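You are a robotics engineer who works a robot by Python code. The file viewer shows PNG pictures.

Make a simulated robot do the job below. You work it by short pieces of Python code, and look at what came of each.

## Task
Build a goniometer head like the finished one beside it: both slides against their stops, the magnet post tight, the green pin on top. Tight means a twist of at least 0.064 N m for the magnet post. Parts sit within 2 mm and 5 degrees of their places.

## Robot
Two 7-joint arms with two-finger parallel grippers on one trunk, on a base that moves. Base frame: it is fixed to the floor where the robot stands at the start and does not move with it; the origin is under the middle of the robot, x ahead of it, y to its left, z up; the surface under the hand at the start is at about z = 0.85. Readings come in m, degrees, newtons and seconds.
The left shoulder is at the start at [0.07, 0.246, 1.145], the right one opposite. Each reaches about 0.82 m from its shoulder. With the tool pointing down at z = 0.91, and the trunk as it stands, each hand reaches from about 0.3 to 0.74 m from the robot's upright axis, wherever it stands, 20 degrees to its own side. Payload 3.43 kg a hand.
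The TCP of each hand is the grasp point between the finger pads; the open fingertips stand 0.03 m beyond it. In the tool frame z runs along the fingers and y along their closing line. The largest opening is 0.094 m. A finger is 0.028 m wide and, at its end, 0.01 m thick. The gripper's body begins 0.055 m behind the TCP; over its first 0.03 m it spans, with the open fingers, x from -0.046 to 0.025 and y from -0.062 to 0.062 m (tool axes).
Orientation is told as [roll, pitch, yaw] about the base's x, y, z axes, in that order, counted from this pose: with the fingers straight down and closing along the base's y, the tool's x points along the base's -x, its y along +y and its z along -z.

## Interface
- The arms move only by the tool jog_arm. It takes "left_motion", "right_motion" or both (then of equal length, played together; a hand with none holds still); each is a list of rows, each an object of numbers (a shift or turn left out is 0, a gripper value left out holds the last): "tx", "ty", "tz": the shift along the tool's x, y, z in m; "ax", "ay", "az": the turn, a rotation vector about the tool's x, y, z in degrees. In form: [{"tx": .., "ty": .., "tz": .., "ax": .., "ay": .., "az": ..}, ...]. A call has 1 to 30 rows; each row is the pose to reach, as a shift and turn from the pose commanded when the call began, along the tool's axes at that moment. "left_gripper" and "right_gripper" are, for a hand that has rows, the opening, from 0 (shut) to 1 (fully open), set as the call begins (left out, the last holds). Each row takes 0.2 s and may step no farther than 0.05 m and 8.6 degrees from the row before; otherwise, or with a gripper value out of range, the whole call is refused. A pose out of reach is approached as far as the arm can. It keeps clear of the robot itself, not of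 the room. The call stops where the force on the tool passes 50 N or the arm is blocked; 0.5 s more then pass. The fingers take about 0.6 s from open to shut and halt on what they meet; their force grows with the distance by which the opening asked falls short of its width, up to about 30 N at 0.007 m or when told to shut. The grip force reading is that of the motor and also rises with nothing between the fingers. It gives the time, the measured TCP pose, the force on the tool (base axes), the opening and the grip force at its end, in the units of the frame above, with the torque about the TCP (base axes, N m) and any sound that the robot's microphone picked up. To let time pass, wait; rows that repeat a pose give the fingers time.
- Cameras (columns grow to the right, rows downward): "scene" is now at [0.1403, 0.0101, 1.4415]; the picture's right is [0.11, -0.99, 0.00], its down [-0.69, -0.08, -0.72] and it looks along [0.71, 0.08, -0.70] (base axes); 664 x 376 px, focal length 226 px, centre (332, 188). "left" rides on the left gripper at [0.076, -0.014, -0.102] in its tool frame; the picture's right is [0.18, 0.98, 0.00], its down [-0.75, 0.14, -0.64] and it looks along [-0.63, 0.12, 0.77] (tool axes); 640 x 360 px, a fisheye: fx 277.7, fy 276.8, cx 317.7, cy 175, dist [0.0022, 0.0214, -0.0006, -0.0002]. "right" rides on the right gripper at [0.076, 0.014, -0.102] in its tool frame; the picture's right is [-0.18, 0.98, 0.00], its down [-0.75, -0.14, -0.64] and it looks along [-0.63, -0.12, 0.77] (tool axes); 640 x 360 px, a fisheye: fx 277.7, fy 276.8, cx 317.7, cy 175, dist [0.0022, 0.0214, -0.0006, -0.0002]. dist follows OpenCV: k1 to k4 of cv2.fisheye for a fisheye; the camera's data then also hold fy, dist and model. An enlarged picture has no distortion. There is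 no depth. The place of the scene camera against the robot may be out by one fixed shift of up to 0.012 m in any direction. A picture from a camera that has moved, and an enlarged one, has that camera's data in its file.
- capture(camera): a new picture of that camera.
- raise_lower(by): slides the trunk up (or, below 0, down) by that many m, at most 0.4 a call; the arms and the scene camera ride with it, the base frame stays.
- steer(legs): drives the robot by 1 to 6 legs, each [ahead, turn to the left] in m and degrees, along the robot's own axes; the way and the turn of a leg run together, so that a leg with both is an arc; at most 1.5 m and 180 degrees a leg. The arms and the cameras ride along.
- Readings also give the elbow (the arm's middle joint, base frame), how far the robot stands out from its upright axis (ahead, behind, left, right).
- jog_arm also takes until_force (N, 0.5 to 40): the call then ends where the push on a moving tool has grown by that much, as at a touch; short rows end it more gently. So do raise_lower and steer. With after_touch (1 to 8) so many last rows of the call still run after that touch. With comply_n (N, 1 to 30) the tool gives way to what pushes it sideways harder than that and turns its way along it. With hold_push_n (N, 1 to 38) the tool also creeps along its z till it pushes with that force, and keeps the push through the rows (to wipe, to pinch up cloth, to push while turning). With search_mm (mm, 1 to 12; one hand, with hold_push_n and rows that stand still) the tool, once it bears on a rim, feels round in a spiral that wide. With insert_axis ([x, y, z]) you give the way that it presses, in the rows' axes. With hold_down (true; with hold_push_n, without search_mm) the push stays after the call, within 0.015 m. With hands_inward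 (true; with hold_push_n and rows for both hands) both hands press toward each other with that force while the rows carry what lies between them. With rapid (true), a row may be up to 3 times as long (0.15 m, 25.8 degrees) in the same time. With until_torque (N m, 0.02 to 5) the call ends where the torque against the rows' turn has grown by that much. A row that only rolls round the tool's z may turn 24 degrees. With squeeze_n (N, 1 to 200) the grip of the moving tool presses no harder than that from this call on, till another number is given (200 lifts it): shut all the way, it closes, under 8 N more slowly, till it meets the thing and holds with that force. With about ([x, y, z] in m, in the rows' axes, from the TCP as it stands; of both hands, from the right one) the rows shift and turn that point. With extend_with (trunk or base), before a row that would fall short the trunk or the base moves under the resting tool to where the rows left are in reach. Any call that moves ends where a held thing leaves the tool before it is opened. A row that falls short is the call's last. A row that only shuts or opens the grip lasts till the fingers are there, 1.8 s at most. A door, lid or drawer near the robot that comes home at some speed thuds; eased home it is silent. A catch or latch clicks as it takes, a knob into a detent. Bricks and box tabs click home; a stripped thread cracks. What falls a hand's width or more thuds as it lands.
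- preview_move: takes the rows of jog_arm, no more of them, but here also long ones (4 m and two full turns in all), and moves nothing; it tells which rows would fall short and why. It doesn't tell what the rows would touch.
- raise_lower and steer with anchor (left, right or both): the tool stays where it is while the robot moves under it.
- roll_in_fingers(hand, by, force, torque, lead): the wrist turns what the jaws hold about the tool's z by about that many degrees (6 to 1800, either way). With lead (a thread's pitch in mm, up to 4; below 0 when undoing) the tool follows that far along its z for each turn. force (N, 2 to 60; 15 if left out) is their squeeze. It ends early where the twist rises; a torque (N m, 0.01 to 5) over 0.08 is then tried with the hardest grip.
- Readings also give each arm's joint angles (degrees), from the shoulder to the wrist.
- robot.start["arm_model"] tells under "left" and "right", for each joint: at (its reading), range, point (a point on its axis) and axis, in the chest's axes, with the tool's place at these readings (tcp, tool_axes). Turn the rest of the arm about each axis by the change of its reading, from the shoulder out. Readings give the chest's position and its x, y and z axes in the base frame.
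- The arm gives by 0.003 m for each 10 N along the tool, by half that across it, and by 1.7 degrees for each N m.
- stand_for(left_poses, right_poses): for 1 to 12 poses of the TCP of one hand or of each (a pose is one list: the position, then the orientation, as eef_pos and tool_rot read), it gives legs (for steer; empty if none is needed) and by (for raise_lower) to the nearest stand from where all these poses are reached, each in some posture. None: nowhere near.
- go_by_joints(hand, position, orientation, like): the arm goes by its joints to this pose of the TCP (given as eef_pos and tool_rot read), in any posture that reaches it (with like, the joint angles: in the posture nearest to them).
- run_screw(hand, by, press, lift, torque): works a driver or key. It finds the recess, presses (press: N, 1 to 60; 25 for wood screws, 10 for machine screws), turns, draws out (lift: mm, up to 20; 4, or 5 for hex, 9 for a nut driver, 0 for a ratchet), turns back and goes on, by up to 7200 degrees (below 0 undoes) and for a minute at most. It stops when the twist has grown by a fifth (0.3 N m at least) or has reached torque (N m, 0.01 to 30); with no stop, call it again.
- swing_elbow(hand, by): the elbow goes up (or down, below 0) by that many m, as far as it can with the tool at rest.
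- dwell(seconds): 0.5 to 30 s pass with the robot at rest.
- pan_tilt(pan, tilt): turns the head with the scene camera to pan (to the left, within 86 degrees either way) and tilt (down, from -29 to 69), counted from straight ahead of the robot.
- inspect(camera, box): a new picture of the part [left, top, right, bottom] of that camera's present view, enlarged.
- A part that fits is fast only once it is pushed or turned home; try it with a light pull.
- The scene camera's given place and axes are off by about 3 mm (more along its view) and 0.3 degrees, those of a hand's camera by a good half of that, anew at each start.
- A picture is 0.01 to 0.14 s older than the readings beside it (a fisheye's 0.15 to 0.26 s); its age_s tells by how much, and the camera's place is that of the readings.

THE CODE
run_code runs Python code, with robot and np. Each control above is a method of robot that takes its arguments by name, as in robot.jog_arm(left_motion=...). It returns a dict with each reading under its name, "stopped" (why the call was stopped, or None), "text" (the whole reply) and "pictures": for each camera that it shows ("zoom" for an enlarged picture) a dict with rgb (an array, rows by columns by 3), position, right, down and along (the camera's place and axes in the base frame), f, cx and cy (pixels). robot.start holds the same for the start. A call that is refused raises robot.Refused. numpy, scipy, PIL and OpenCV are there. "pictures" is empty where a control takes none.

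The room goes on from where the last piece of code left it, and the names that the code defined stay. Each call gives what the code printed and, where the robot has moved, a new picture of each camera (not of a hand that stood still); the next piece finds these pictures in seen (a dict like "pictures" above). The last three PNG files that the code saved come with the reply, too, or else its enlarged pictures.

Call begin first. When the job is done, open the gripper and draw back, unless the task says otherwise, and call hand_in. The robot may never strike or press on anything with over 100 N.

Request:
begin()

```text
The code runs in /workdir/runs/start0.
clock: 0.0
left_eef_pos: [0.4925, 0.3197, 1.1569]
left_tool_rot: [0.1, -0.1, 0.0]
left_wrist_force: [-0.6, -0.1, 0.2]
left_torque: [0.02, -0.01, -0.04]
left_width: 0.094
left_grasp_force: 0.1
left_joint angles: [158.3, 42.7, 29.4, 93.0, -13.6, -105.7, 56.8]
left_elbow: [0.1778, 0.4325, 1.3416]
right_eef_pos: [0.4468, -0.5319, 1.13]
right_tool_rot: [0.0, -0.1, -0.1]
right_wrist_force: [0.1, -0.5, -0.7]
right_torque: [-0.01, -0.02, 0.01]
right_width: 0.0941
right_grasp_force: 0.0
right_joint angles: [156.4, 9.4, -40.1, 84.1, 33.5, -85.5, -18.2]
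right_elbow: [0.2058, -0.3129, 1.3961]
trunk travel left (down, up): [-0.725, 0.115]
robot x, y, heading: [0.0005, 0.0025, -0.2]
stands out: [0.552, 0.272, 0.511, 0.594]
chest position: [0.0, 0.0003, 1.1433]
chest axes: [[1.0, 0.0, -0.0001], [0.0, 1.0, 0.0], [0.0001, 0.0, 1.0]]
head pan, tilt: [6.5, 44.1]
at 0 s; pictures: scene, right, left
```

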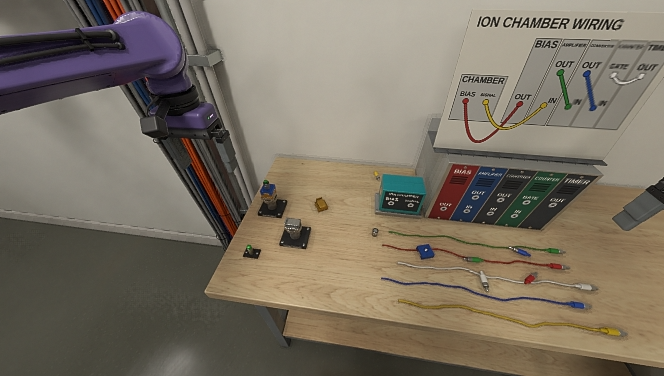

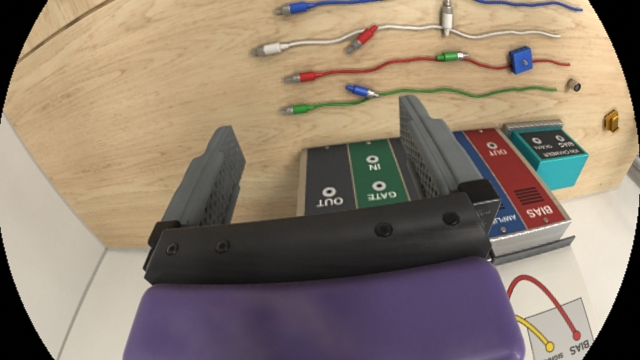

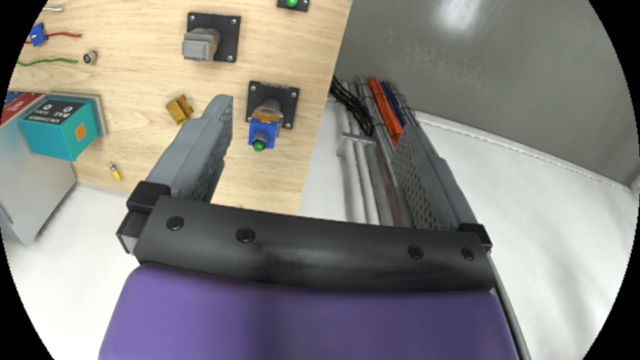

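```python
print(robot.start.keys())
for k,v in robot.start['pictures'].items():
    print(k,{a:(b if a!='rgb' else b.shape) for a,b in v.items()})
from PIL import Image
def save(p,name):
    Image.fromarray(p['rgb']).save(name)
r=robot.inspect(camera='scene',box=[235,170,345,270]); save(r['pictures']['zoom'],'a.png')
print({a:(b if a!='rgb' else b.shape) for a,b in r['pictures']['zoom'].items()})
r=robot.inspect(camera='scene',box=[350,205,460,285]); save(r['pictures']['zoom'],'b.png')
r=robot.inspect(camera='left',box=[160,0,330,170]); save(r['pictures']['zoom'],'c.png')
print(robot.start['arm_model'])
```

```text
dict_keys(['stopped', 'text', 'clock', 'left_eef_pos', 'left_tool_rot', 'left_wrist_force', 'left_torque', 'left_width', 'left_grasp_force', 'left_joint angles', 'left_elbow', 'right_eef_pos', 'right_tool_rot', 'right_wrist_force', 'right_torque', 'right_width', 'right_grasp_force', 'right_joint angles', 'right_elbow', 'trunk travel left (down, up)', 'robot x, y, heading', 'stands out', 'chest position', 'chest axes', 'head pan, tilt', 'pictures', 'arm_model'])
scene {'position': array([0.1403, 0.0101, 1.4415]), 'right': array([ 0.1124, -0.9937,  0.    ]), 'down': array([-0.6918, -0.0783, -0.7178]), 'along': array([ 0.7133,  0.0807, -0.6962]), 'f': 225.6, 'cx': 332.0, 'cy': 188.0, 'age_s': 0.108, 'rgb': (376, 664, 3)}
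right {'position': array([ 0.3699, -0.5187,  1.2326]), 'right': array([ 1.841e-01,  9.829e-01, -2.000e-04]), 'down': array([ 0.753 , -0.141 ,  0.6427]), 'along': array([ 0.6317, -0.1185, -0.7662]), 'f': 277.7, 'cx': 317.7, 'cy': 175.0, 'fy': 276.8, 'dist': array([ 0.0022,  0.0214, -0.0006, -0.0002]), 'model': 'fisheye', 'age_s': 0.186, 'rgb': (360, 640, 3)}
left {'position': array([0.4168, 0.3052, 1.2591]), 'right': array([-1.851e-01,  9.827e-01,  8.000e-04]), 'down': array([0.7538, 0.1415, 0.6416]), 'along': array([ 0.6304,  0.1194, -0.767 ]), 'f': 277.7, 'cx': 317.7, 'cy': 175.0, 'fy': 276.8, 'dist': array([ 0.0022,  0.0214, -0.0006, -0.0002]), 'model': 'fisheye', 'age_s': 0.202, 'rgb': (360, 640, 3)}
{'position': array([0.1403, 0.0101, 1.4415]), 'right': array([ 0.1124, -0.9937,  0.    ]), 'down': array([-0.6918, -0.0783, -0.7178]), 'along': array([ 0.7133,  0.0807, -0.6962]), 'f': 848.3, 'cx': 489.9, 'cy': 67.7, 'age_s': 0.108, 'rgb': (376, 664, 3)}
{'left': {'at': [158.33, 42.74, 29.44, 92.97, -13.6, -105.72, 56.78], 'range': [[-66.0, 170.0], [-23.0, 147.0], [-147.0, 147.0], [2.0, 144.0], [-164.0, 164.0], [-164.0, 164.0], [-172.0, 172.0]], 'point': [[0.0698, 0.1771, 0.0001], [0.0698, 0.2463, 0.0001], [0.0934, 0.3052, 0.0594], [0.176, 0.4321, 0.1974], [0.2836, 0.4093, 0.2126], [0.4922, 0.3193, 0.2019], [0.4923, 0.3193, 0.1469]], 'axis': [[0.0, -1.0, 0.0], [-0.9294, 0.0, 0.3691], [-0.2711, -0.6786, -0.6826], [0.2387, 0.6396, -0.7307], [-0.9172, 0.3958, 0.0468], [-0.7246, -0.4745, 0.4997], [-0.0004, -0.0003, 1.0]], 'slides': [False, False, False, False, False, False, False], 'tcp': [0.4923, 0.3193, 0.0119], 'tool_axes': [[-1.0, 0.0, -0.0004], [0.0, 1.0, 0.0003], [0.0004, 0.0003, -1.0]]}, 'right': {'at': [156.39, 9.42, -40.08, 84.14, 33.48, -85.53, -18.16], 'range': [[-66.0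, 170.0], [-23.0, 147.0], [-147.0, 147.0], [2.0, 144.0], [-164.0, 164.0], [-164.0, 164.0], [-172.0, 172.0]], 'point': [[0.0698, -0.1771, 0.0001], [0.0698, -0.2463, 0.0001], [0.1042, -0.2605, 0.0786], [0.2037, -0.3125, 0.2499], [0.2879, -0.3848, 0.2448], [0.4461, -0.5323, 0.1746], [0.4461, -0.5323, 0.1196]], 'axis': [[0.0, -1.0, 0.0], [0.9164, 0.0, -0.4003], [0.3949, -0.1636, 0.904], [0.6401, 0.7548, -0.1431], [0.6958, -0.6486, -0.3085], [-0.2698, -0.8228, -0.5002], [0.0002, 0.0, -1.0]], 'slides': [False, False, False, False, False, False, False], 'tcp': [0.4462, -0.5323, -0.0154], 'tool_axes': [[-1.0, 0.0, -0.0002], [0.0, 1.0, 0.0], [0.0002, 0.0, -1.0]]}}
at 0 s; pictures: a.png, b.png, c.png
```

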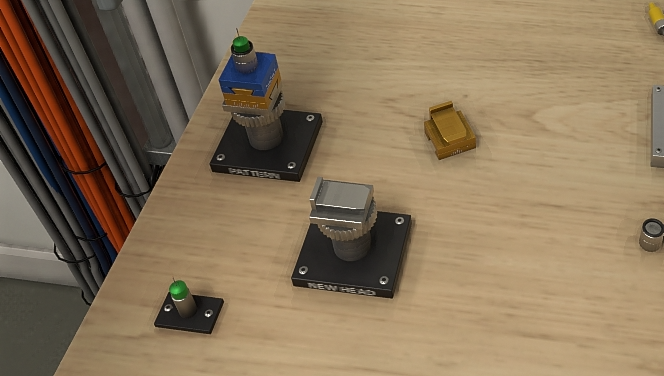

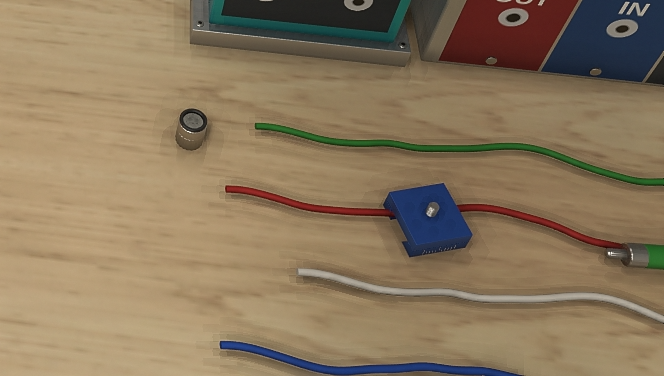

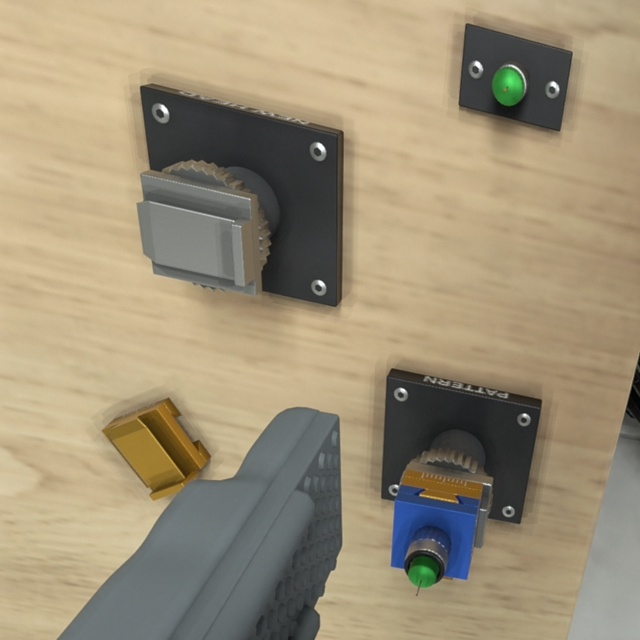

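```python
r=robot.inspect(camera='scene',box=[250,174,294,218]); save(r['pictures']['zoom'],'a.png')
r=robot.inspect(camera='scene',box=[274,210,318,254]); save(r['pictures']['zoom'],'b.png')
r=robot.inspect(camera='scene',box=[302,186,340,224]); save(r['pictures']['zoom'],'c.png')
print(r['pictures']['zoom']['rgb'].shape)
```

```text
(376, 664, 3)
at 0 s; pictures: a.png, b.png, c.png
```

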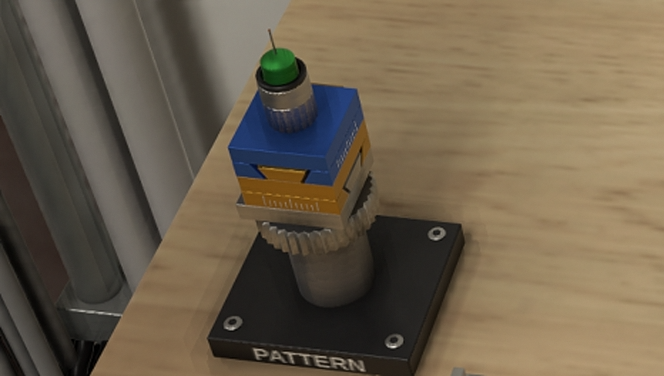

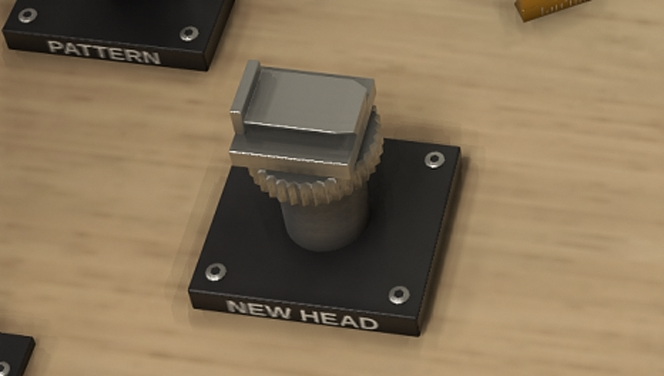

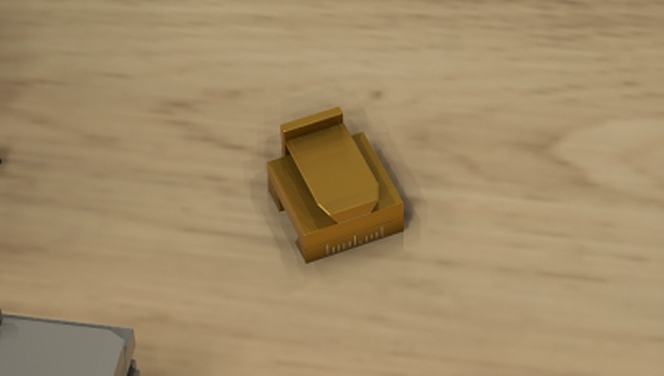

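```python
import cv2, time
from scipy.spatial.transform import Rotation as Rot
from scipy.optimize import least_squares
from PIL import ImageDraw
np.set_printoptions(precision=4,suppress=True,linewidth=150)
R0=np.diag([-1.,1,-1])
def rpy2R(r): return Rot.from_euler('xyz',r,degrees=True).as_matrix()@R0
def R2rpy(R): return Rot.from_matrix(R@R0.T).as_euler('xyz',degrees=True)
def camR(p): 
    M=np.array([p['right'],p['down'],p['along']]).T
    u,s,vt=np.linalg.svd(M); return u@vt
def ray(p,u,v):
    x=(u-p['cx'])/p['f']; y=(v-p['cy'])/p.get('fy',p['f'])
    if p.get('model')=='fisheye':
        td=np.hypot(x,y); k=p['dist']; t=td
        for i in range(20): t=td/(1+k[0]*t**2+k[1]*t**4+k[2]*t**6+k[3]*t**8)
        d=np.array([x/td*np.sin(t),y/td*np.sin(t),np.cos(t)])
    else: d=np.array([x,y,1.]); d/=np.linalg.norm(d)
    return np.array(p['position']),camR(p)@d
def proj(p,X):
    c=(np.atleast_2d(X)-p['position'])@camR(p)
    if p.get('model')=='fisheye':
        r=np.hypot(c[:,0],c[:,1]); t=np.arctan2(r,c[:,2]); k=p['dist']
        td=t*(1+k[0]*t**2+k[1]*t**4+k[2]*t**6+k[3]*t**8)
        x=c[:,0]/r*td; y=c[:,1]/r*td
    else: x=c[:,0]/c[:,2]; y=c[:,1]/c[:,2]
    return np.squeeze(np.stack([p['cx']+p['f']*x,p['cy']+p.get('fy',p['f'])*y],1))
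def onz(p,u,v,z):
    o,d=ray(p,u,v); return o+d*(z-o[2])/d[2]
def tri(obs):
    A=np.zeros((3,3)); b=np.zeros(3); rs=[]
    for p,u,v in obs:
        o,d=ray(p,u,v); M=np.eye(3)-np.outer(d,d); A+=M; b+=M@o; rs.append((o,M))
    X=np.linalg.solve(A,b)
    return X,[round(float(np.linalg.norm(M@(X-o)))*1000,2) for o,M in rs]
def zoom(cam,box,name=None):
    p=robot.inspect(camera=cam,box=[int(b) for b in box])['pictures']['zoom']
    if name: save(p,name)
    return p
S0=zoom('scene',[235,170,345,270]); L0=zoom('left',[160,0,330,170])
for n,a,b in [('nh FL',(303,270),(318,151)),('nh FR',(384,280),(161,113)),('nh BL',(399,220),None),('pat FL',(220,157),(524,420)),('pat FR',(291,165),(400,394)),('pin L',(168,308),(553,89)),('pin R',(208,313),(476,69)),('pintop',(178,285),(507,88))]:
    if b: print(n,*tri([(S0,*a),(L0,*b)]))
st=robot.start['pictures']['scene']
for n,uv in [('orange',(321,205)),('post',(375,232)),('blue',(425,251))]:
    print(n,onz(st,*uv,0.86))
```

```text
nh FL [0.4899 0.1984 0.8611] [0.74, 0.74]
nh FR [0.4887 0.1336 0.8596] [1.07, 1.07]
pat FL [0.5919 0.301  0.8642] [0.68, 0.68]
pat FR [0.5904 0.2366 0.8635] [0.92, 0.92]
pin L [0.4498 0.2944 0.8546] [0.16, 0.16]
pin R [0.449  0.2622 0.8549] [0.14, 0.14]
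pintop [0.4503 0.2777 0.8893] [0.56, 0.56]
orange [0.6485 0.1056 0.86  ]
post [ 0.5574 -0.0761  0.86  ]
blue [ 0.5076 -0.2174  0.86  ]
at 0 s; pictures: 008_zoom.png, 009_zoom.png
```

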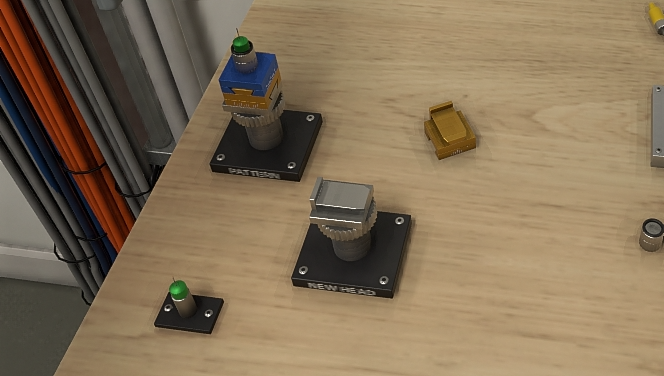

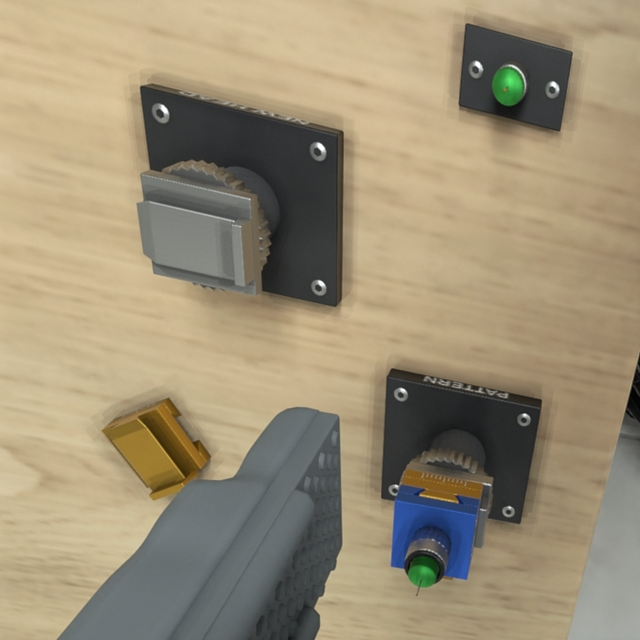

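```python
LAST=dict(robot.start)
def upd(r):
    for k,v in r.items():
        if k not in('pictures',): LAST[k]=v
    return r
def cur(h): return np.array(LAST[h+'_eef_pos'],float), rpy2R(LAST[h+'_tool_rot'])
def show(r,h='left'):
    print('t',r.get('clock'),'pos',r.get(h+'_eef_pos'),'rot',r.get(h+'_tool_rot'),'F',r.get(h+'_wrist_force'),'T',r.get(h+'_torque'),'w',r.get(h+'_width'),'g',r.get(h+'_grasp_force'),'stop',r.get('stopped'))
def mkrows(dt,rv,step=0.03,astep=7,n=None,ease=False):
    if n is None: n=max(1,int(np.ceil(max(np.linalg.norm(dt)/step,np.linalg.norm(rv)/astep))))
    rows=[]
    for i in range(1,n+1):
        s=i/n
        rows.append(dict(tx=float(dt[0]*s),ty=float(dt[1]*s),tz=float(dt[2]*s),ax=float(rv[0]*s),ay=float(rv[1]*s),az=float(rv[2]*s)))
    return rows
def rows_to(h,pos=None,rpy=None,R=None,**k):
    p,Rc=cur(h)
    if rpy is not None: R=rpy2R(rpy)
    dt=np.zeros(3) if pos is None else Rc.T@(np.array(pos)-p)
    rv=np.zeros(3) if R is None else Rot.from_matrix(Rc.T@R).as_rotvec(degrees=True)
    return mkrows(dt,rv,**k)
def jog(h,rows,grip=None,quiet=False,**kw):
    a={h+'_motion':rows}
    if grip is not None: a[h+'_gripper']=float(grip)
    r=upd(robot.jog_arm(**a,**kw))
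    if not quiet: show(r,h)
    return r
def goto(h,pos=None,rpy=None,R=None,step=0.03,astep=7,n=None,grip=None,hold=0,**kw):
    rows=rows_to(h,pos,rpy,R,step=step,astep=astep,n=n)
    rows+= [rows[-1]]*hold
    return jog(h,rows,grip,**kw)
def rel(h,d,step=0.03,n=None,grip=None,hold=0,**kw):
    p,Rc=cur(h)
    rows=mkrows(Rc.T@np.array(d,float),np.zeros(3),step=step,n=n)
    rows+= [rows[-1]]*hold
    return jog(h,rows,grip,**kw)
def cap(cam,name=None):
    p=robot.capture(camera=cam)['pictures'][cam]
    if name: save(p,name)
    return p
r=goto('left',[0.56,0.17,1.05],[0,0,0])
print(r['text'])
V1=cap('left')
```

```text
t 2.0 pos [0.5595, 0.169, 1.0499] rot [0.2, 0.0, 0.0] F [-1.0, -0.6, -0.2] T [-0.01, 0.0, 0.04] w 0.094 g 0.0 stop None
clock: 2.0
left_eef_pos: [0.5595, 0.169, 1.0499]
left_tool_rot: [0.2, 0.0, 0.0]
left_wrist_force: [-1.0, -0.6, -0.2]
left_torque: [-0.01, 0.0, 0.04]
left_width: 0.094
left_grasp_force: 0.0
left_joint angles: [135.0, 21.8, 39.1, 83.8, -18.3, -85.6, 59.6]
left_elbow: [0.2813, 0.3374, 1.3231]
right_eef_pos: [0.4469, -0.5319, 1.1299]
right_tool_rot: [0.0, -0.1, -0.1]
right_wrist_force: [-0.8, -0.2, -0.1]
right_torque: [0.01, 0.03, -0.02]
right_width: 0.0941
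right_grasp_force: 0.1
right_joint angles: [156.4, 9.4, -40.1, 84.0, 33.5, -85.7, -18.1]
right_elbow: [0.205, -0.31, 1.3962]
left joints allow a turn about the tool's z of: [290.0, -150.0]
trunk travel left (down, up): [-0.725, 0.115]
robot x, y, heading: [0.0005, 0.0025, -0.2]
stands out: [0.619, 0.272, 0.415, 0.594]
chest position: [-0.0001, 0.0004, 1.1442]
chest axes: [[1.0, 0.0, -0.0001], [0.0, 1.0, 0.0], [0.0001, 0.0, 1.0]]
head pan, tilt: [6.5, 44.1]
at 2 s; pictures: scene, left
```

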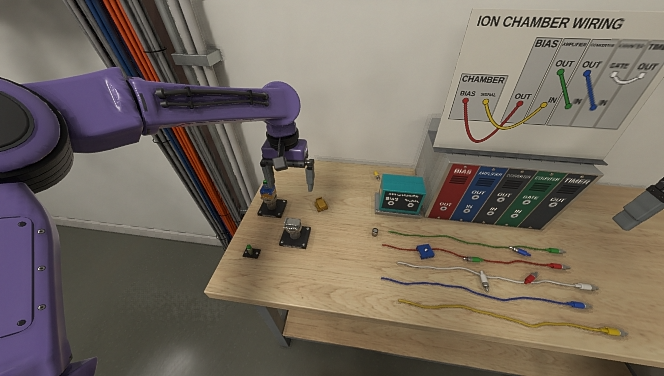

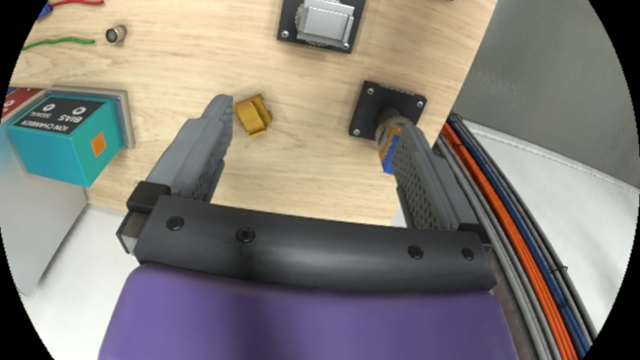

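```python
def zat(cam,X,half=30,name=None,p=None):
    if p is None: p=cap(cam)
    u,v=proj(p,np.array(X,float))
    H,W=p['rgb'].shape[:2]
    u=min(max(u,half),W-half); v=min(max(v,half),H-half)
    return zoom(cam,[u-half,v-half,u+half,v+half],name)
NH=[0.521,0.166,0.92]
goto('left',[0.50,0.18,1.0],[0,0,0])
A1=zat('left',NH,40,'a.png')
A1p=zat('left',[0.623,0.268,0.945],50,'b.png')
A1o=zat('left',[0.6485,0.1056,0.86],30,'c.png')
print({a:(b if a!='rgb' else b.shape) for a,b in A1.items()})
```

```text
t 3.2 pos [0.5002, 0.1793, 1.0004] rot [0.1, -0.2, 0.0] F [-0.1, 0.1, 0.3] T [-0.01, 0.03, 0.01] w 0.094 g 0.1 stop None
{'position': array([0.4231, 0.1656, 1.1027]), 'right': array([-0.1846,  0.9828, -0.0013]), 'down': array([0.7521, 0.1421, 0.6436]), 'along': array([ 0.6327,  0.1178, -0.7654]), 'f': 2050.4, 'cx': 507.1, 'cy': 788.0, 'age_s': 0.219, 'rgb': (640, 640, 3)}
at 3 s; pictures: scene, left, a.png, b.png, c.png
```

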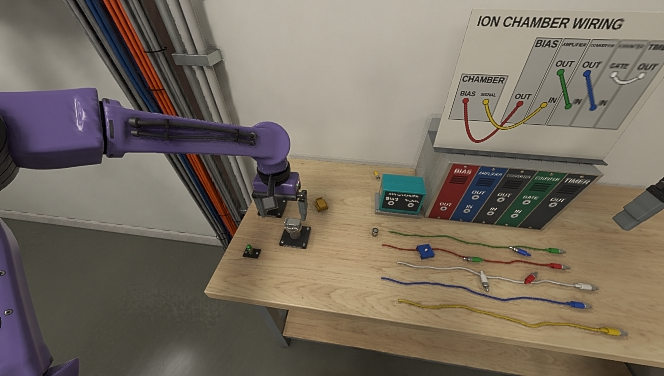

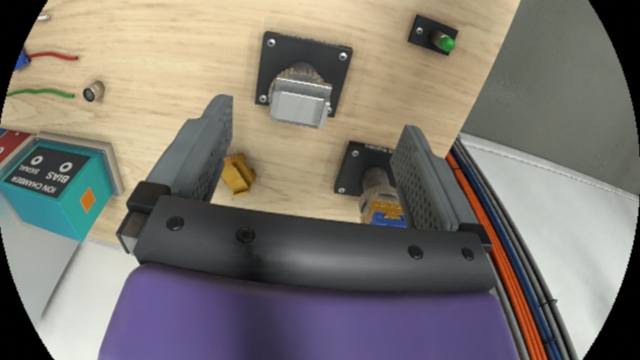

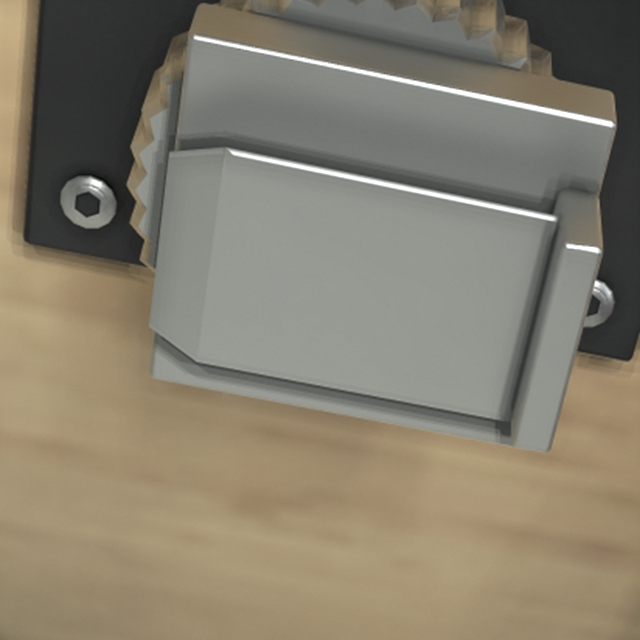

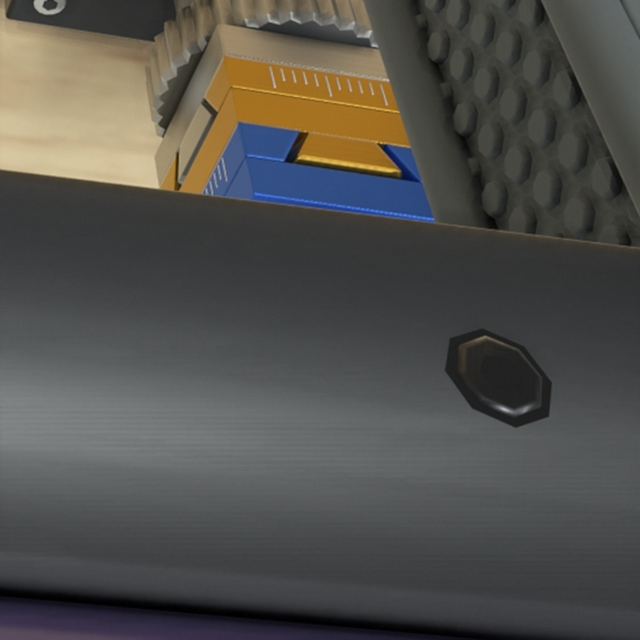

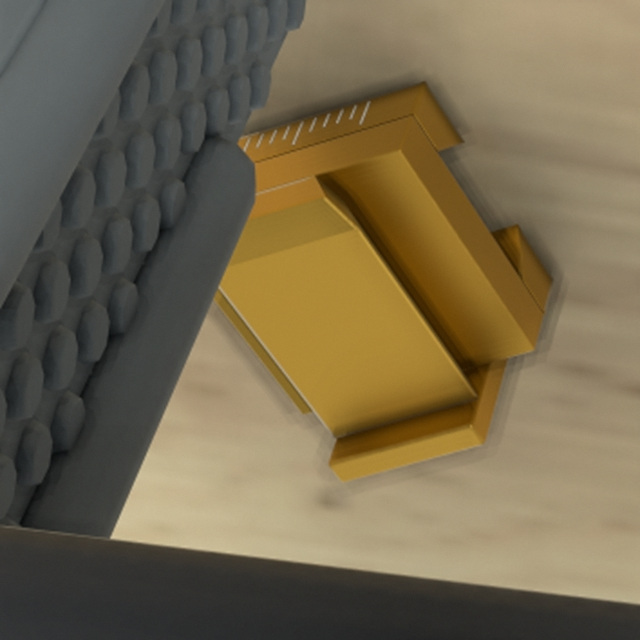

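```python
goto('left',[0.50,0.13,1.02],[0,0,0])
goto('left',[0.521,0.13,1.02],[0,0,90])
goto('left',[0.521,0.135,0.99],[0,0,90])
A2=zat('left',[0.521,0.166,0.925],42,'a.png')
A2p=zat('left',[0.45,0.278,0.88],30,'b.png')
```

```text
t 4.1 pos [0.5001, 0.1312, 1.019] rot [-0.2, 0.3, 0.0] F [0.2, -0.2, 0.4] T [0.03, 0.0, -0.01] w 0.094 g 0.0 stop None
t 7.3 pos [0.5205, 0.1296, 1.0205] rot [0.2, 0.2, 90.2] F [-0.2, 0.7, 0.4] T [0.0, -0.01, 0.01] w 0.094 g 0.1 stop None
t 8.3 pos [0.5229, 0.1355, 0.9905] rot [-0.4, 0.0, 89.7] F [0.0, 0.0, -0.2] T [-0.01, 0.0, -0.02] w 0.094 g 0.1 stop None
at 8 s; pictures: scene, left, a.png, b.png
```

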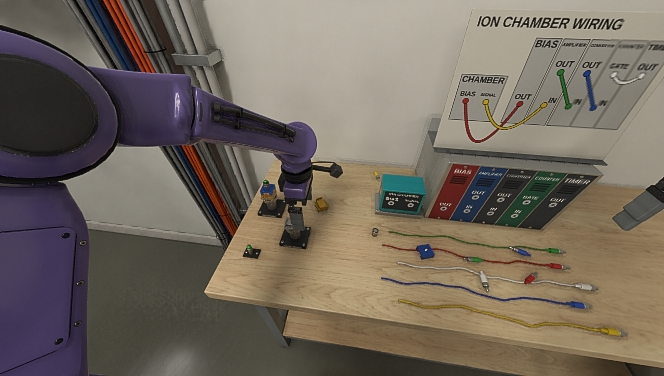

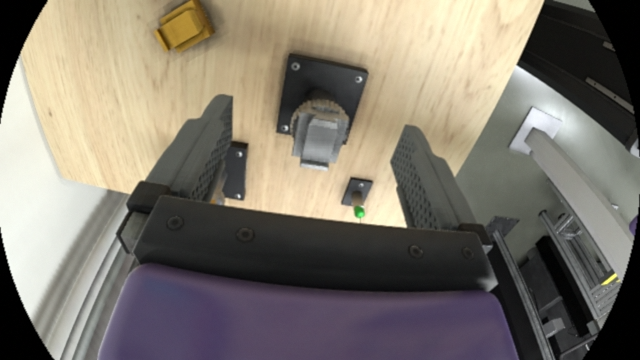

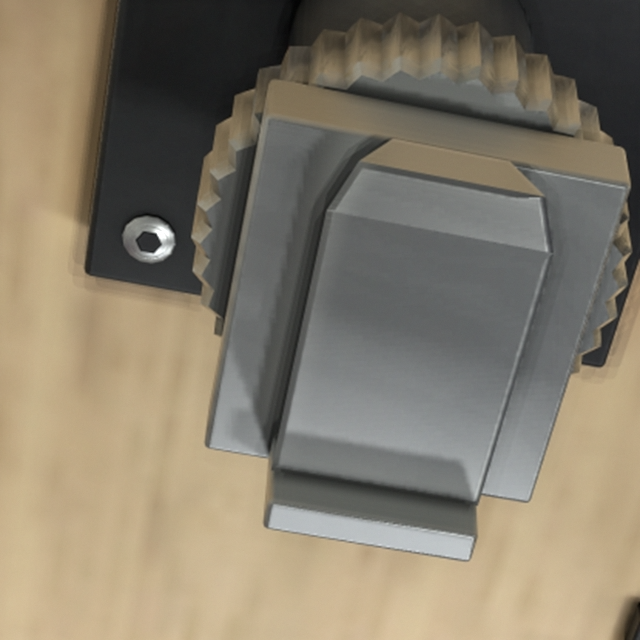

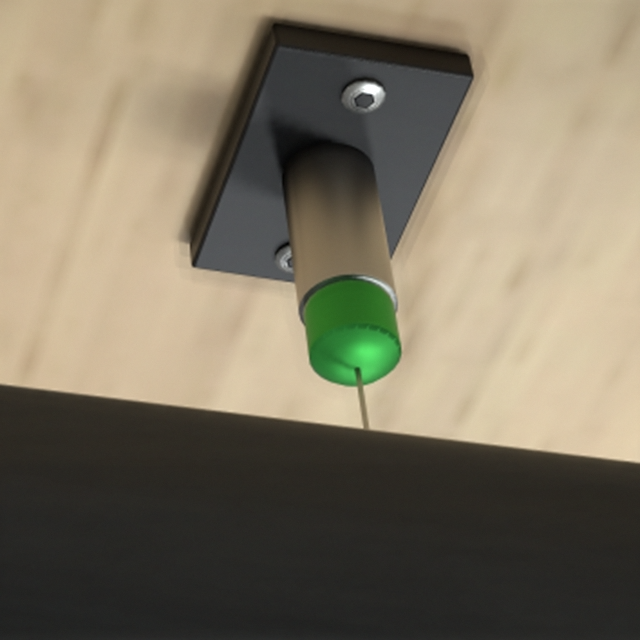

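```python
pts={'pl--':((192,37),(629,187)),'pl-+':((614,124),(530,501)),'pl+-':((151,377),(264,116)),'plb--':((200,3),(624,147)),
'rail-':((229,151),(551,254)),'rail+':((198,363),(329,210)),'nose-':((169,152),(543,197)),'nose+':((150,326),(362,165)),
'st--':((567,246),(475,537)),'st-+':((602,250),(471,560)),'st++':((551,451),(265,527)),'st+-':((514,445),(270,503))}
for k,(a,b) in pts.items(): print(k,*tri([(A1,*a),(A2,*b)]))
print(A2['position'],A2['right'],A2['down'],A2['along'])
r=upd(robot.dwell(seconds=0.5)); show(r)
p=cap('left'); print(p['position'],p['right'],p['down'],p['along'])
```

```text
pl-- [0.4943 0.1495 0.917 ] [0.49, 0.49]
pl-+ [0.4952 0.1888 0.9168] [0.43, 0.43]
pl+- [0.53   0.1485 0.9164] [0.24, 0.24]
plb-- [0.4941 0.1493 0.909 ] [0.41, 0.41]
rail- [0.5013 0.1542 0.9238] [0.49, 0.49]
rail+ [0.523  0.1533 0.924 ] [0.56, 0.56]
nose- [0.5031 0.1489 0.9226] [0.32, 0.32]
nose+ [0.5205 0.1485 0.9231] [0.4, 0.4]
st-- [0.5023 0.1855 0.9288] [0.47, 0.47]
st-+ [0.5021 0.1887 0.9288] [0.51, 0.51]
st++ [0.5238 0.1884 0.9284] [0.39, 0.39]
st+- [0.5237 0.1848 0.9289] [0.27, 0.27]
[0.5324 0.0576 1.0936] [-0.9841 -0.1775 -0.0063] [-0.1402  0.7542  0.6414] [-0.109   0.6321 -0.7672]
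t 8.8 pos [0.5224, 0.1341, 0.9901] rot [-0.4, 0.0, 89.7] F [0.6, 0.8, 0.6] T [-0.02, 0.01, 0.0] w 0.094 g 0.0 stop None
[0.5345 0.0579 1.092 ] [-0.9841 -0.1774 -0.0066] [-0.1404  0.7557  0.6396] [-0.1085  0.6304 -0.7686]
at 9 s; pictures: scene
```

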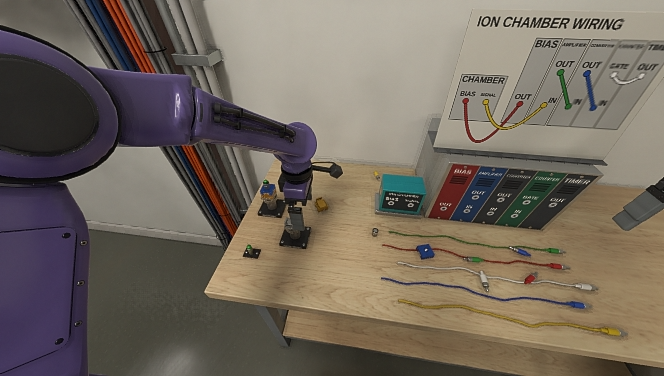

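```python
for i in range(4):
    r=upd(robot.dwell(seconds=0.5)); show(r); print(r['left_joint angles'],r['chest position'],r['robot x, y, heading'])
    p=cap('left'); print('   cam',p['position'],p['right'],p['along'])
box=None
A2b=zat('left',[0.521,0.166,0.925],42,'a.png')
print({a:(b if a!='rgb' else b.shape) for a,b in A2.items()})
print({a:(b if a!='rgb' else b.shape) for a,b in A2b.items()})
```

```text
t 9.3 pos [0.5224, 0.1341, 0.9902] rot [-0.4, 0.0, 89.7] F [0.8, 0.7, -0.2] T [-0.03, -0.01, -0.01] w 0.094 g 0.1 stop None
[144.1, 2.6, 19.9, 95.3, -1.1, -60.7, 131.8] [-0.0005, 0.0002, 1.1447] [0.0005, 0.0025, -0.2]
   cam [0.5345 0.0579 1.0921] [-0.9841 -0.1774 -0.0066] [-0.1084  0.6304 -0.7687]
t 9.8 pos [0.5224, 0.1341, 0.9902] rot [-0.4, 0.0, 89.7] F [0.0, 0.0, 0.0] T [-0.01, 0.02, 0.02] w 0.094 g 0.1 stop None
[144.1, 2.6, 19.9, 95.3, -1.1, -60.7, 131.8] [-0.0005, 0.0002, 1.1447] [0.0005, 0.0025, -0.2]
   cam [0.5345 0.0579 1.0922] [-0.9841 -0.1774 -0.0067] [-0.1084  0.6304 -0.7687]
t 10.3 pos [0.5224, 0.1341, 0.9902] rot [-0.4, 0.0, 89.7] F [0.6, -0.4, -0.7] T [0.02, -0.02, 0.01] w 0.094 g 0.1 stop None
[144.1, 2.6, 19.9, 95.3, -1.1, -60.7, 131.8] [-0.0005, 0.0002, 1.1447] [0.0005, 0.0025, -0.2]
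   cam [0.5345 0.0579 1.0921] [-0.9841 -0.1774 -0.0066] [-0.1085  0.6304 -0.7687]
t 10.9 pos [0.5224, 0.1341, 0.9902] rot [-0.4, 0.0, 89.7] F [-1.2, -0.7, -0.1] T [-0.02, 0.02, 0.0] w 0.094 g 0.0 stop None
[144.1, 2.6, 19.9, 95.3, -1.1, -60.7, 131.8] [-0.0005, 0.0002, 1.1447] [0.0005, 0.0025, -0.2]
   cam [0.5345 0.0579 1.0921] [-0.9841 -0.1774 -0.0066] [-0.1085  0.6304 -0.7687]
{'position': array([0.5324, 0.0576, 1.0936]), 'right': array([-0.9841, -0.1775, -0.0063]), 'down': array([-0.1402,  0.7542,  0.6414]), 'along': array([-0.109 ,  0.6321, -0.7672]), 'f': 2035.6, 'cx': 394.8, 'cy': 588.0, 'age_s': 0.219, 'rgb': (640, 640, 3)}
{'position': array([0.5345, 0.0579, 1.0921]), 'right': array([-0.9841, -0.1774, -0.0066]), 'down': array([-0.1405,  0.7558,  0.6396]), 'along': array([-0.1085,  0.6304, -0.7687]), 'f': 2041.5, 'cx': 371.8, 'cy': 573.1, 'age_s': 0.194, 'rgb': (640, 640, 3)}
at 11 s; pictures: scene, a.png
```

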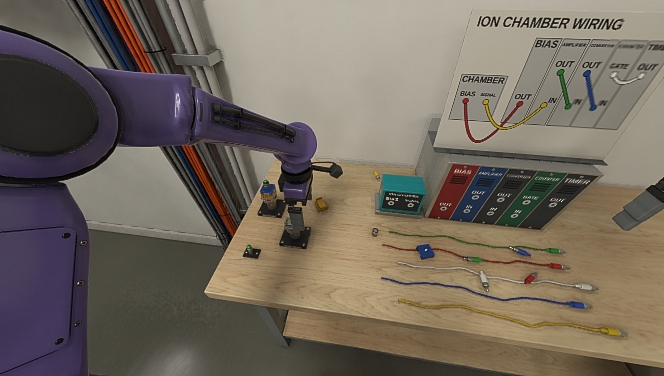

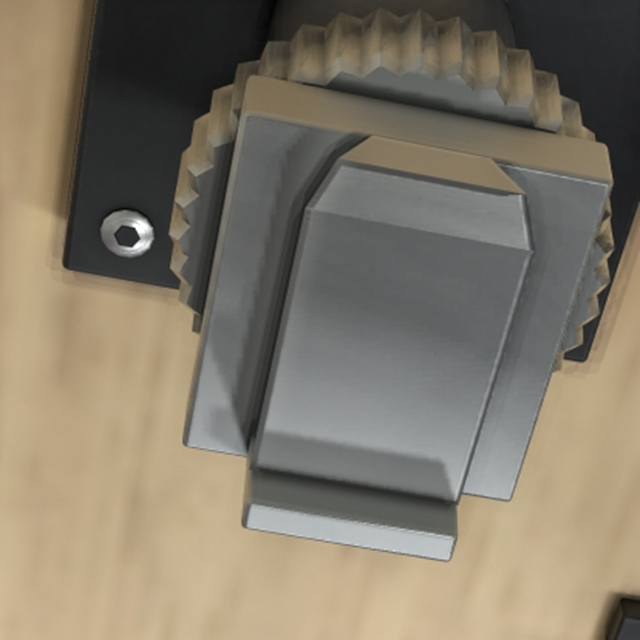

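```python
def settle(t=0.5,h='left',q=False):
    r=upd(robot.dwell(seconds=t))
    if not q: show(r,h)
    return r
OR=[0.6485,0.1056,0.86]
goto('left',[0.56,0.10,1.0],[0,0,80])
goto('left',[0.64,0.07,0.94],[0,0,80],hold=2)
O1=zat('left',OR,40,'a.png')
goto('left',[0.62,0.09,0.94],[0,0,10],hold=2)
O2=zat('left',OR,40,'b.png')
```

```text
t 11.8 pos [0.5593, 0.1001, 0.9992] rot [0.4, 0.0, 80.2] F [0.6, 0.0, -0.3] T [0.01, 0.05, -0.02] w 0.094 g 0.0 stop None
t 13.3 pos [0.6395, 0.0698, 0.9415] rot [-0.1, -0.1, 80.2] F [-0.4, -0.5, -0.1] T [0.01, -0.07, 0.02] w 0.094 g 0.0 stop None
t 16.1 pos [0.6225, 0.091, 0.9396] rot [-0.3, -0.2, 9.5] F [1.1, 0.2, 0.6] T [0.03, -0.01, 0.0] w 0.094 g 0.1 stop None
at 16 s; pictures: scene, left, a.png, b.png
```

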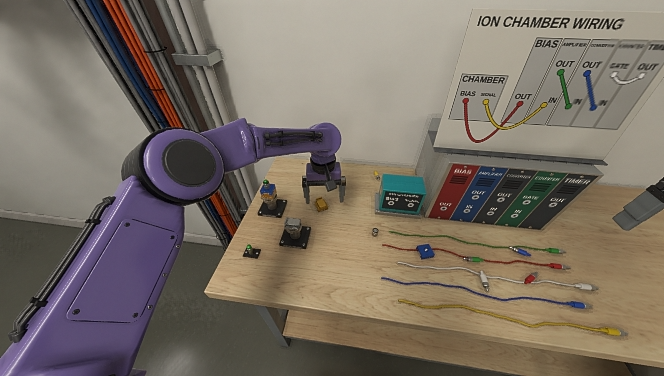

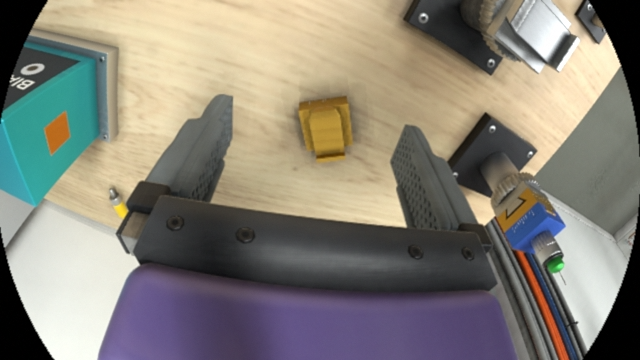

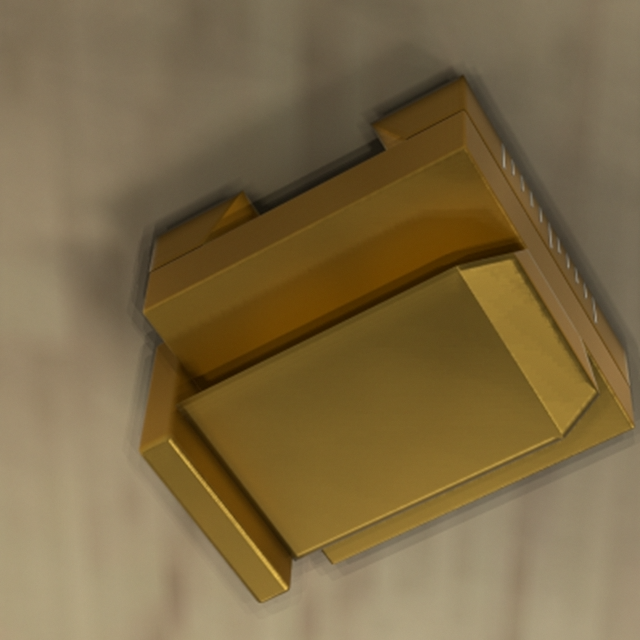

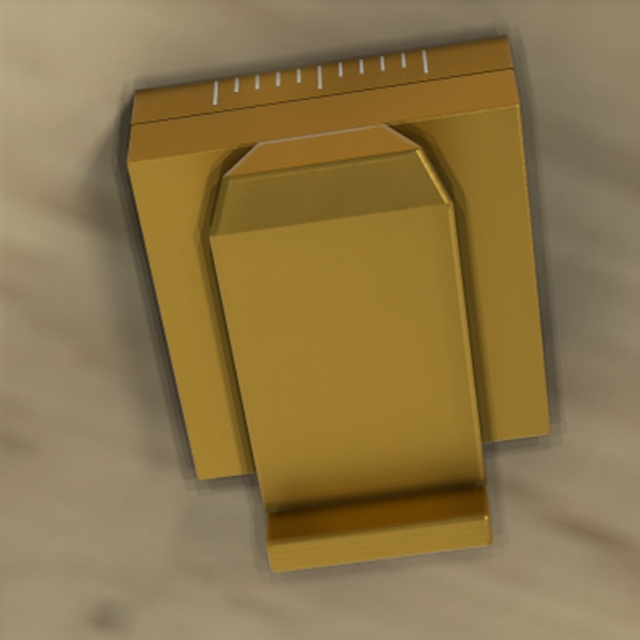

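```python
pts={'top f-':((466,150),(128,162)),'top f+':((633,427),(520,104)),'top b-':((144,311),(198,480)),'top b+':((331,563),(550,433)),
'bot f-':((463,77),(135,91)),'bot f+':((626,352),(509,36)),'rail-':((457,268),(210,237)),'rail+':((561,436),(453,203)),
'nose-':((513,257),(226,176)),'nose+':((596,391),(420,149)),'st f-':((171,437),(268,543)),'st b-':((141,451),(273,572)),'st b+':((261,602),(492,543)),'st f+':((288,588),(490,516))}
P={}
for k,(a,b) in pts.items(): P[k],e=tri([(O1,*a),(O2,*b)])
c=np.mean([P[k] for k in ['top f-','top f+','top b-','top b+']],0)
d=P['top b-']+P['top b+']-P['top f-']-P['top f+']; yaw=np.degrees(np.arctan2(d[1],d[0])); print(c,yaw)
Rz=lambda a: Rot.from_euler('z',a,degrees=True).as_matrix()
for k in P: print(k,P[k],(Rz(yaw).T@(P[k]-c)*1000).round(1))
def shift(a,b):
    ga=cv2.cvtColor(a['rgb'],cv2.COLOR_RGB2GRAY).astype(np.float32); gb=cv2.cvtColor(b['rgb'],cv2.COLOR_RGB2GRAY).astype(np.float32)
    s,_=cv2.phaseCorrelate(ga,gb,cv2.createHanningWindow(ga.shape[::-1],cv2.CV_32F)); return np.round(s,2)
z0=zoom('left',[285,85,365,165])
for i in range(4):
    r=jog('left',[dict(tz=-0.003),dict(tz=0),dict(tz=0),dict(tz=0)])
    z=zoom('left',[285,85,365,165]); print('   ',z['position'],z['along'],shift(z0,z))
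```

```text
[0.642  0.1059 0.8654] 29.23608278303449
top f- [0.6354 0.0819 0.8654] [-17.5 -17.7  -0. ]
top f+ [0.6179 0.1127 0.8648] [-17.6  17.7  -0.6]
top b- [0.666  0.099  0.8659] [ 17.6 -17.7   0.6]
top b+ [0.6486 0.1299 0.8655] [17.5 17.7  0.1]
bot f- [0.6355 0.0817 0.8505] [-17.4 -17.9 -14.9]
bot f+ [0.6177 0.1127 0.8507] [-17.9  17.9 -14.7]
rail- [0.6362 0.0901 0.8725] [-12.8 -10.9   7.1]
rail+ [0.6257 0.1091 0.8718] [-12.6  10.8   6.4]
nose- [0.631  0.0898 0.8707] [-17.4  -8.6   5.3]
nose+ [0.6225 0.1047 0.8705] [-17.6   8.5   5.1]
st f- [0.6627 0.1054 0.8778] [ 17.8 -10.5  12.4]
st b- [0.6656 0.107  0.878 ] [ 21.2 -10.6  12.6]
st b+ [0.6551 0.1255 0.8776] [21.  10.8 12.2]
st f+ [0.6524 0.1241 0.8772] [18.  10.8 11.8]
t 17.1 pos [0.622, 0.0914, 0.9395] rot [-0.3, -0.1, 9.5] F [-0.1, -0.4, 0.4] T [0.0, 0.01, -0.02] w 0.094 g 0.1 stop None
    [0.546  0.0645 1.0419] [ 0.6041  0.2195 -0.7661] [1.14 8.84]
t 17.9 pos [0.6224, 0.0914, 0.9392] rot [-0.3, -0.1, 9.6] F [-0.2, -0.1, 0.3] T [0.03, 0.03, 0.0] w 0.094 g 0.0 stop None
    [0.5465 0.0645 1.0416] [ 0.6041  0.2195 -0.7661] [-4.77  0.59]
t 18.8 pos [0.6226, 0.0913, 0.9392] rot [-0.2, -0.1, 9.5] F [0.4, 1.3, -0.6] T [0.01, -0.01, 0.01] w 0.094 g 0.1 stop None
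    [0.5467 0.0644 1.0417] [ 0.6037  0.2195 -0.7664] [-4.58  0.77]
t 19.7 pos [0.6203, 0.0924, 0.9412] rot [-0.3, -0.1, 9.5] F [0.6, -0.5, 0.1] T [-0.02, -0.01, -0.01] w 0.094 g 0.1 stop None
    [0.5466 0.0647 1.0422] [ 0.604   0.2196 -0.7662] [-6.26 -3.15]
at 20 s; pictures: scene, 055_zoom.png, 057_zoom.png, 059_zoom.png
```

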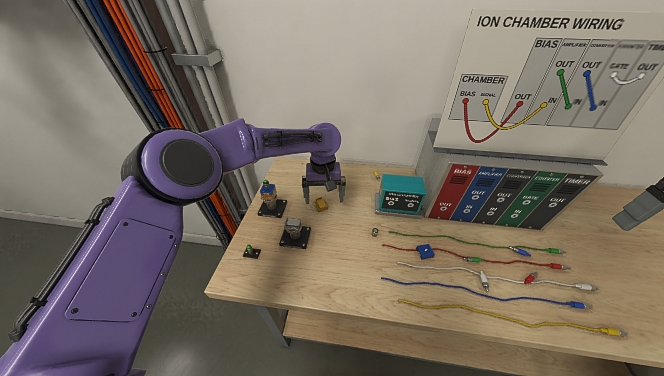

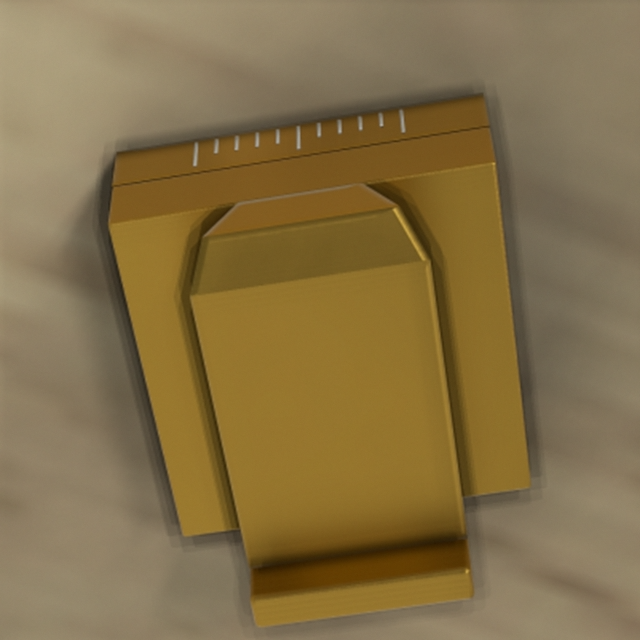

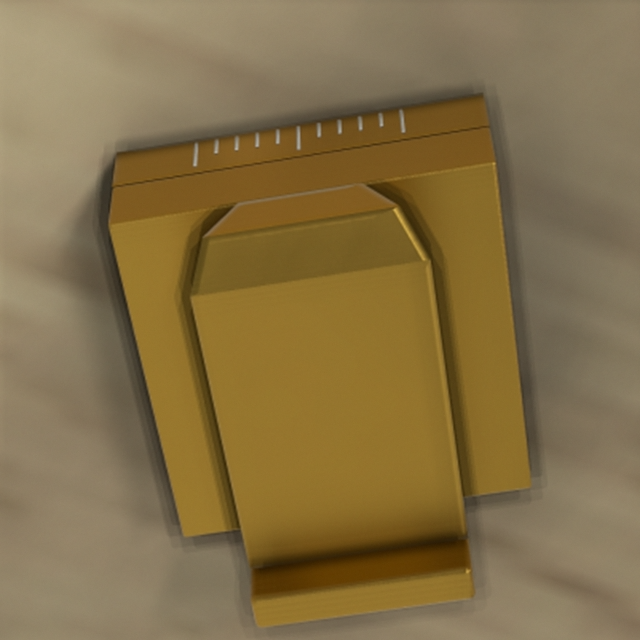

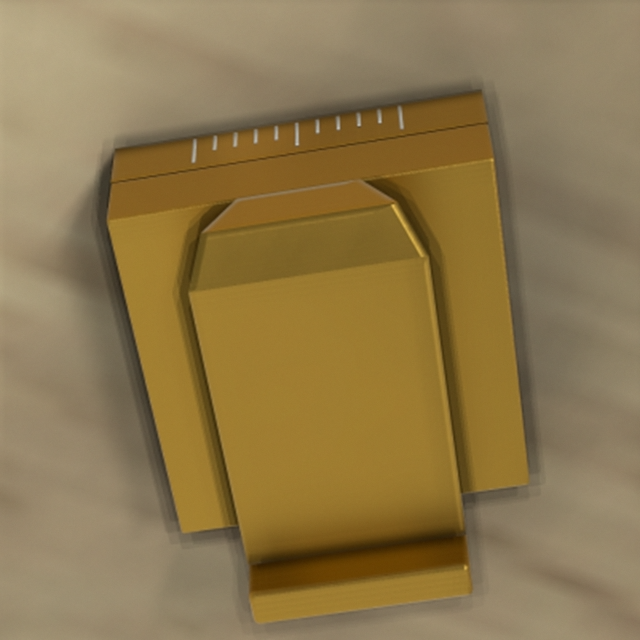

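```python
CMD={}
def reinit(h):
    CMD[h]=[np.array(LAST[h+'_eef_pos'],float), rpy2R(LAST[h+'_tool_rot'])]
reinit('left'); reinit('right')
CMD['left'][0]=np.array([0.6220,0.0915,0.9397])
def cur(h): return CMD[h][0].copy(),CMD[h][1].copy()
def jog(h,rows,grip=None,quiet=False,gain=0.3,**kw):
    a={h+'_motion':rows}
    if grip is not None: a[h+'_gripper']=float(grip)
    r=upd(robot.jog_arm(**a,**kw))
    if r['stopped'] or any(k in kw for k in('hold_push_n','comply_n','about')): reinit(h)
    else:
        p,R=CMD[h]; w=rows[-1]
        p=p+R@np.array([w.get('tx',0),w.get('ty',0),w.get('tz',0)])
        R=R@Rot.from_rotvec([w.get('ax',0),w.get('ay',0),w.get('az',0)],degrees=True).as_matrix()
        e=np.array(r[h+'_eef_pos'])-p
        er=Rot.from_matrix(rpy2R(r[h+'_tool_rot'])@R.T).as_rotvec()
        if np.linalg.norm(e)>0.005: print('LARGE ERR',e); g=1
        else: g=gain
        CMD[h]=[p+g*e,Rot.from_rotvec(er*max(g,0.6 if gain>0 else 0)).as_matrix()@R]
    if not quiet: show(r,h); print('     est',CMD[h][0],R2rpy(CMD[h][1]).round(2))
    return r
CAMOFF={'left':np.array([0.076,-0.014,-0.102]),'right':np.array([0.076,0.014,-0.102])}
def tag(p,h):
    p['tcp']=CMD[h][0].copy(); p['tR']=rpy2R(LAST[h+'_tool_rot']); p['tmeas']=np.array(LAST[h+'_eef_pos']); return p
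_zat=zat
def zat(cam,X,half=30,name=None,p=None):
    z=_zat(cam,X,half,name,p)
    if cam in CMD: tag(z,cam)
    return z
OC=np.array([0.6435,0.1068,0.865])
goto('left',[0.63,0.10,0.98],[0,0,10])
goto('left',[0.632,0.127,0.98],[0,0,-60.8])
goto('left',[0.632,0.127,0.94],[0,0,-60.8],hold=2)
O3=zat('left',[0.642,0.106,0.865],42,'a.png')
print(O3['tR'].T@(O3['position']-O3['tcp']))
```

```text
t 20.7 pos [0.6297, 0.0988, 0.9803] rot [0.0, -0.1, 10.1] F [0.4, 0.0, 0.0] T [-0.03, 0.02, 0.0] w 0.094 g 0.1 stop None
     est [0.6299 0.0996 0.9801] [ 0.   -0.06 10.06]
t 23.5 pos [0.6308, 0.1271, 0.9804] rot [0.0, 0.1, -60.6] F [0.9, 0.2, -0.1] T [-0.02, 0.01, -0.01] w 0.094 g 0.1 stop None
     est [0.6316 0.127  0.9801] [ -0.     0.06 -60.68]
t 24.5 pos [0.6295, 0.1272, 0.9399] rot [0.0, 0.2, -60.5] F [-0.1, -1.2, 0.2] T [0.03, 0.01, 0.03] w 0.094 g 0.2 stop None
     est [0.6312 0.1271 0.94  ] [ -0.     0.12 -60.62]
[ 0.0781 -0.0159 -0.1019]
at 25 s; pictures: scene, left, a.png
```

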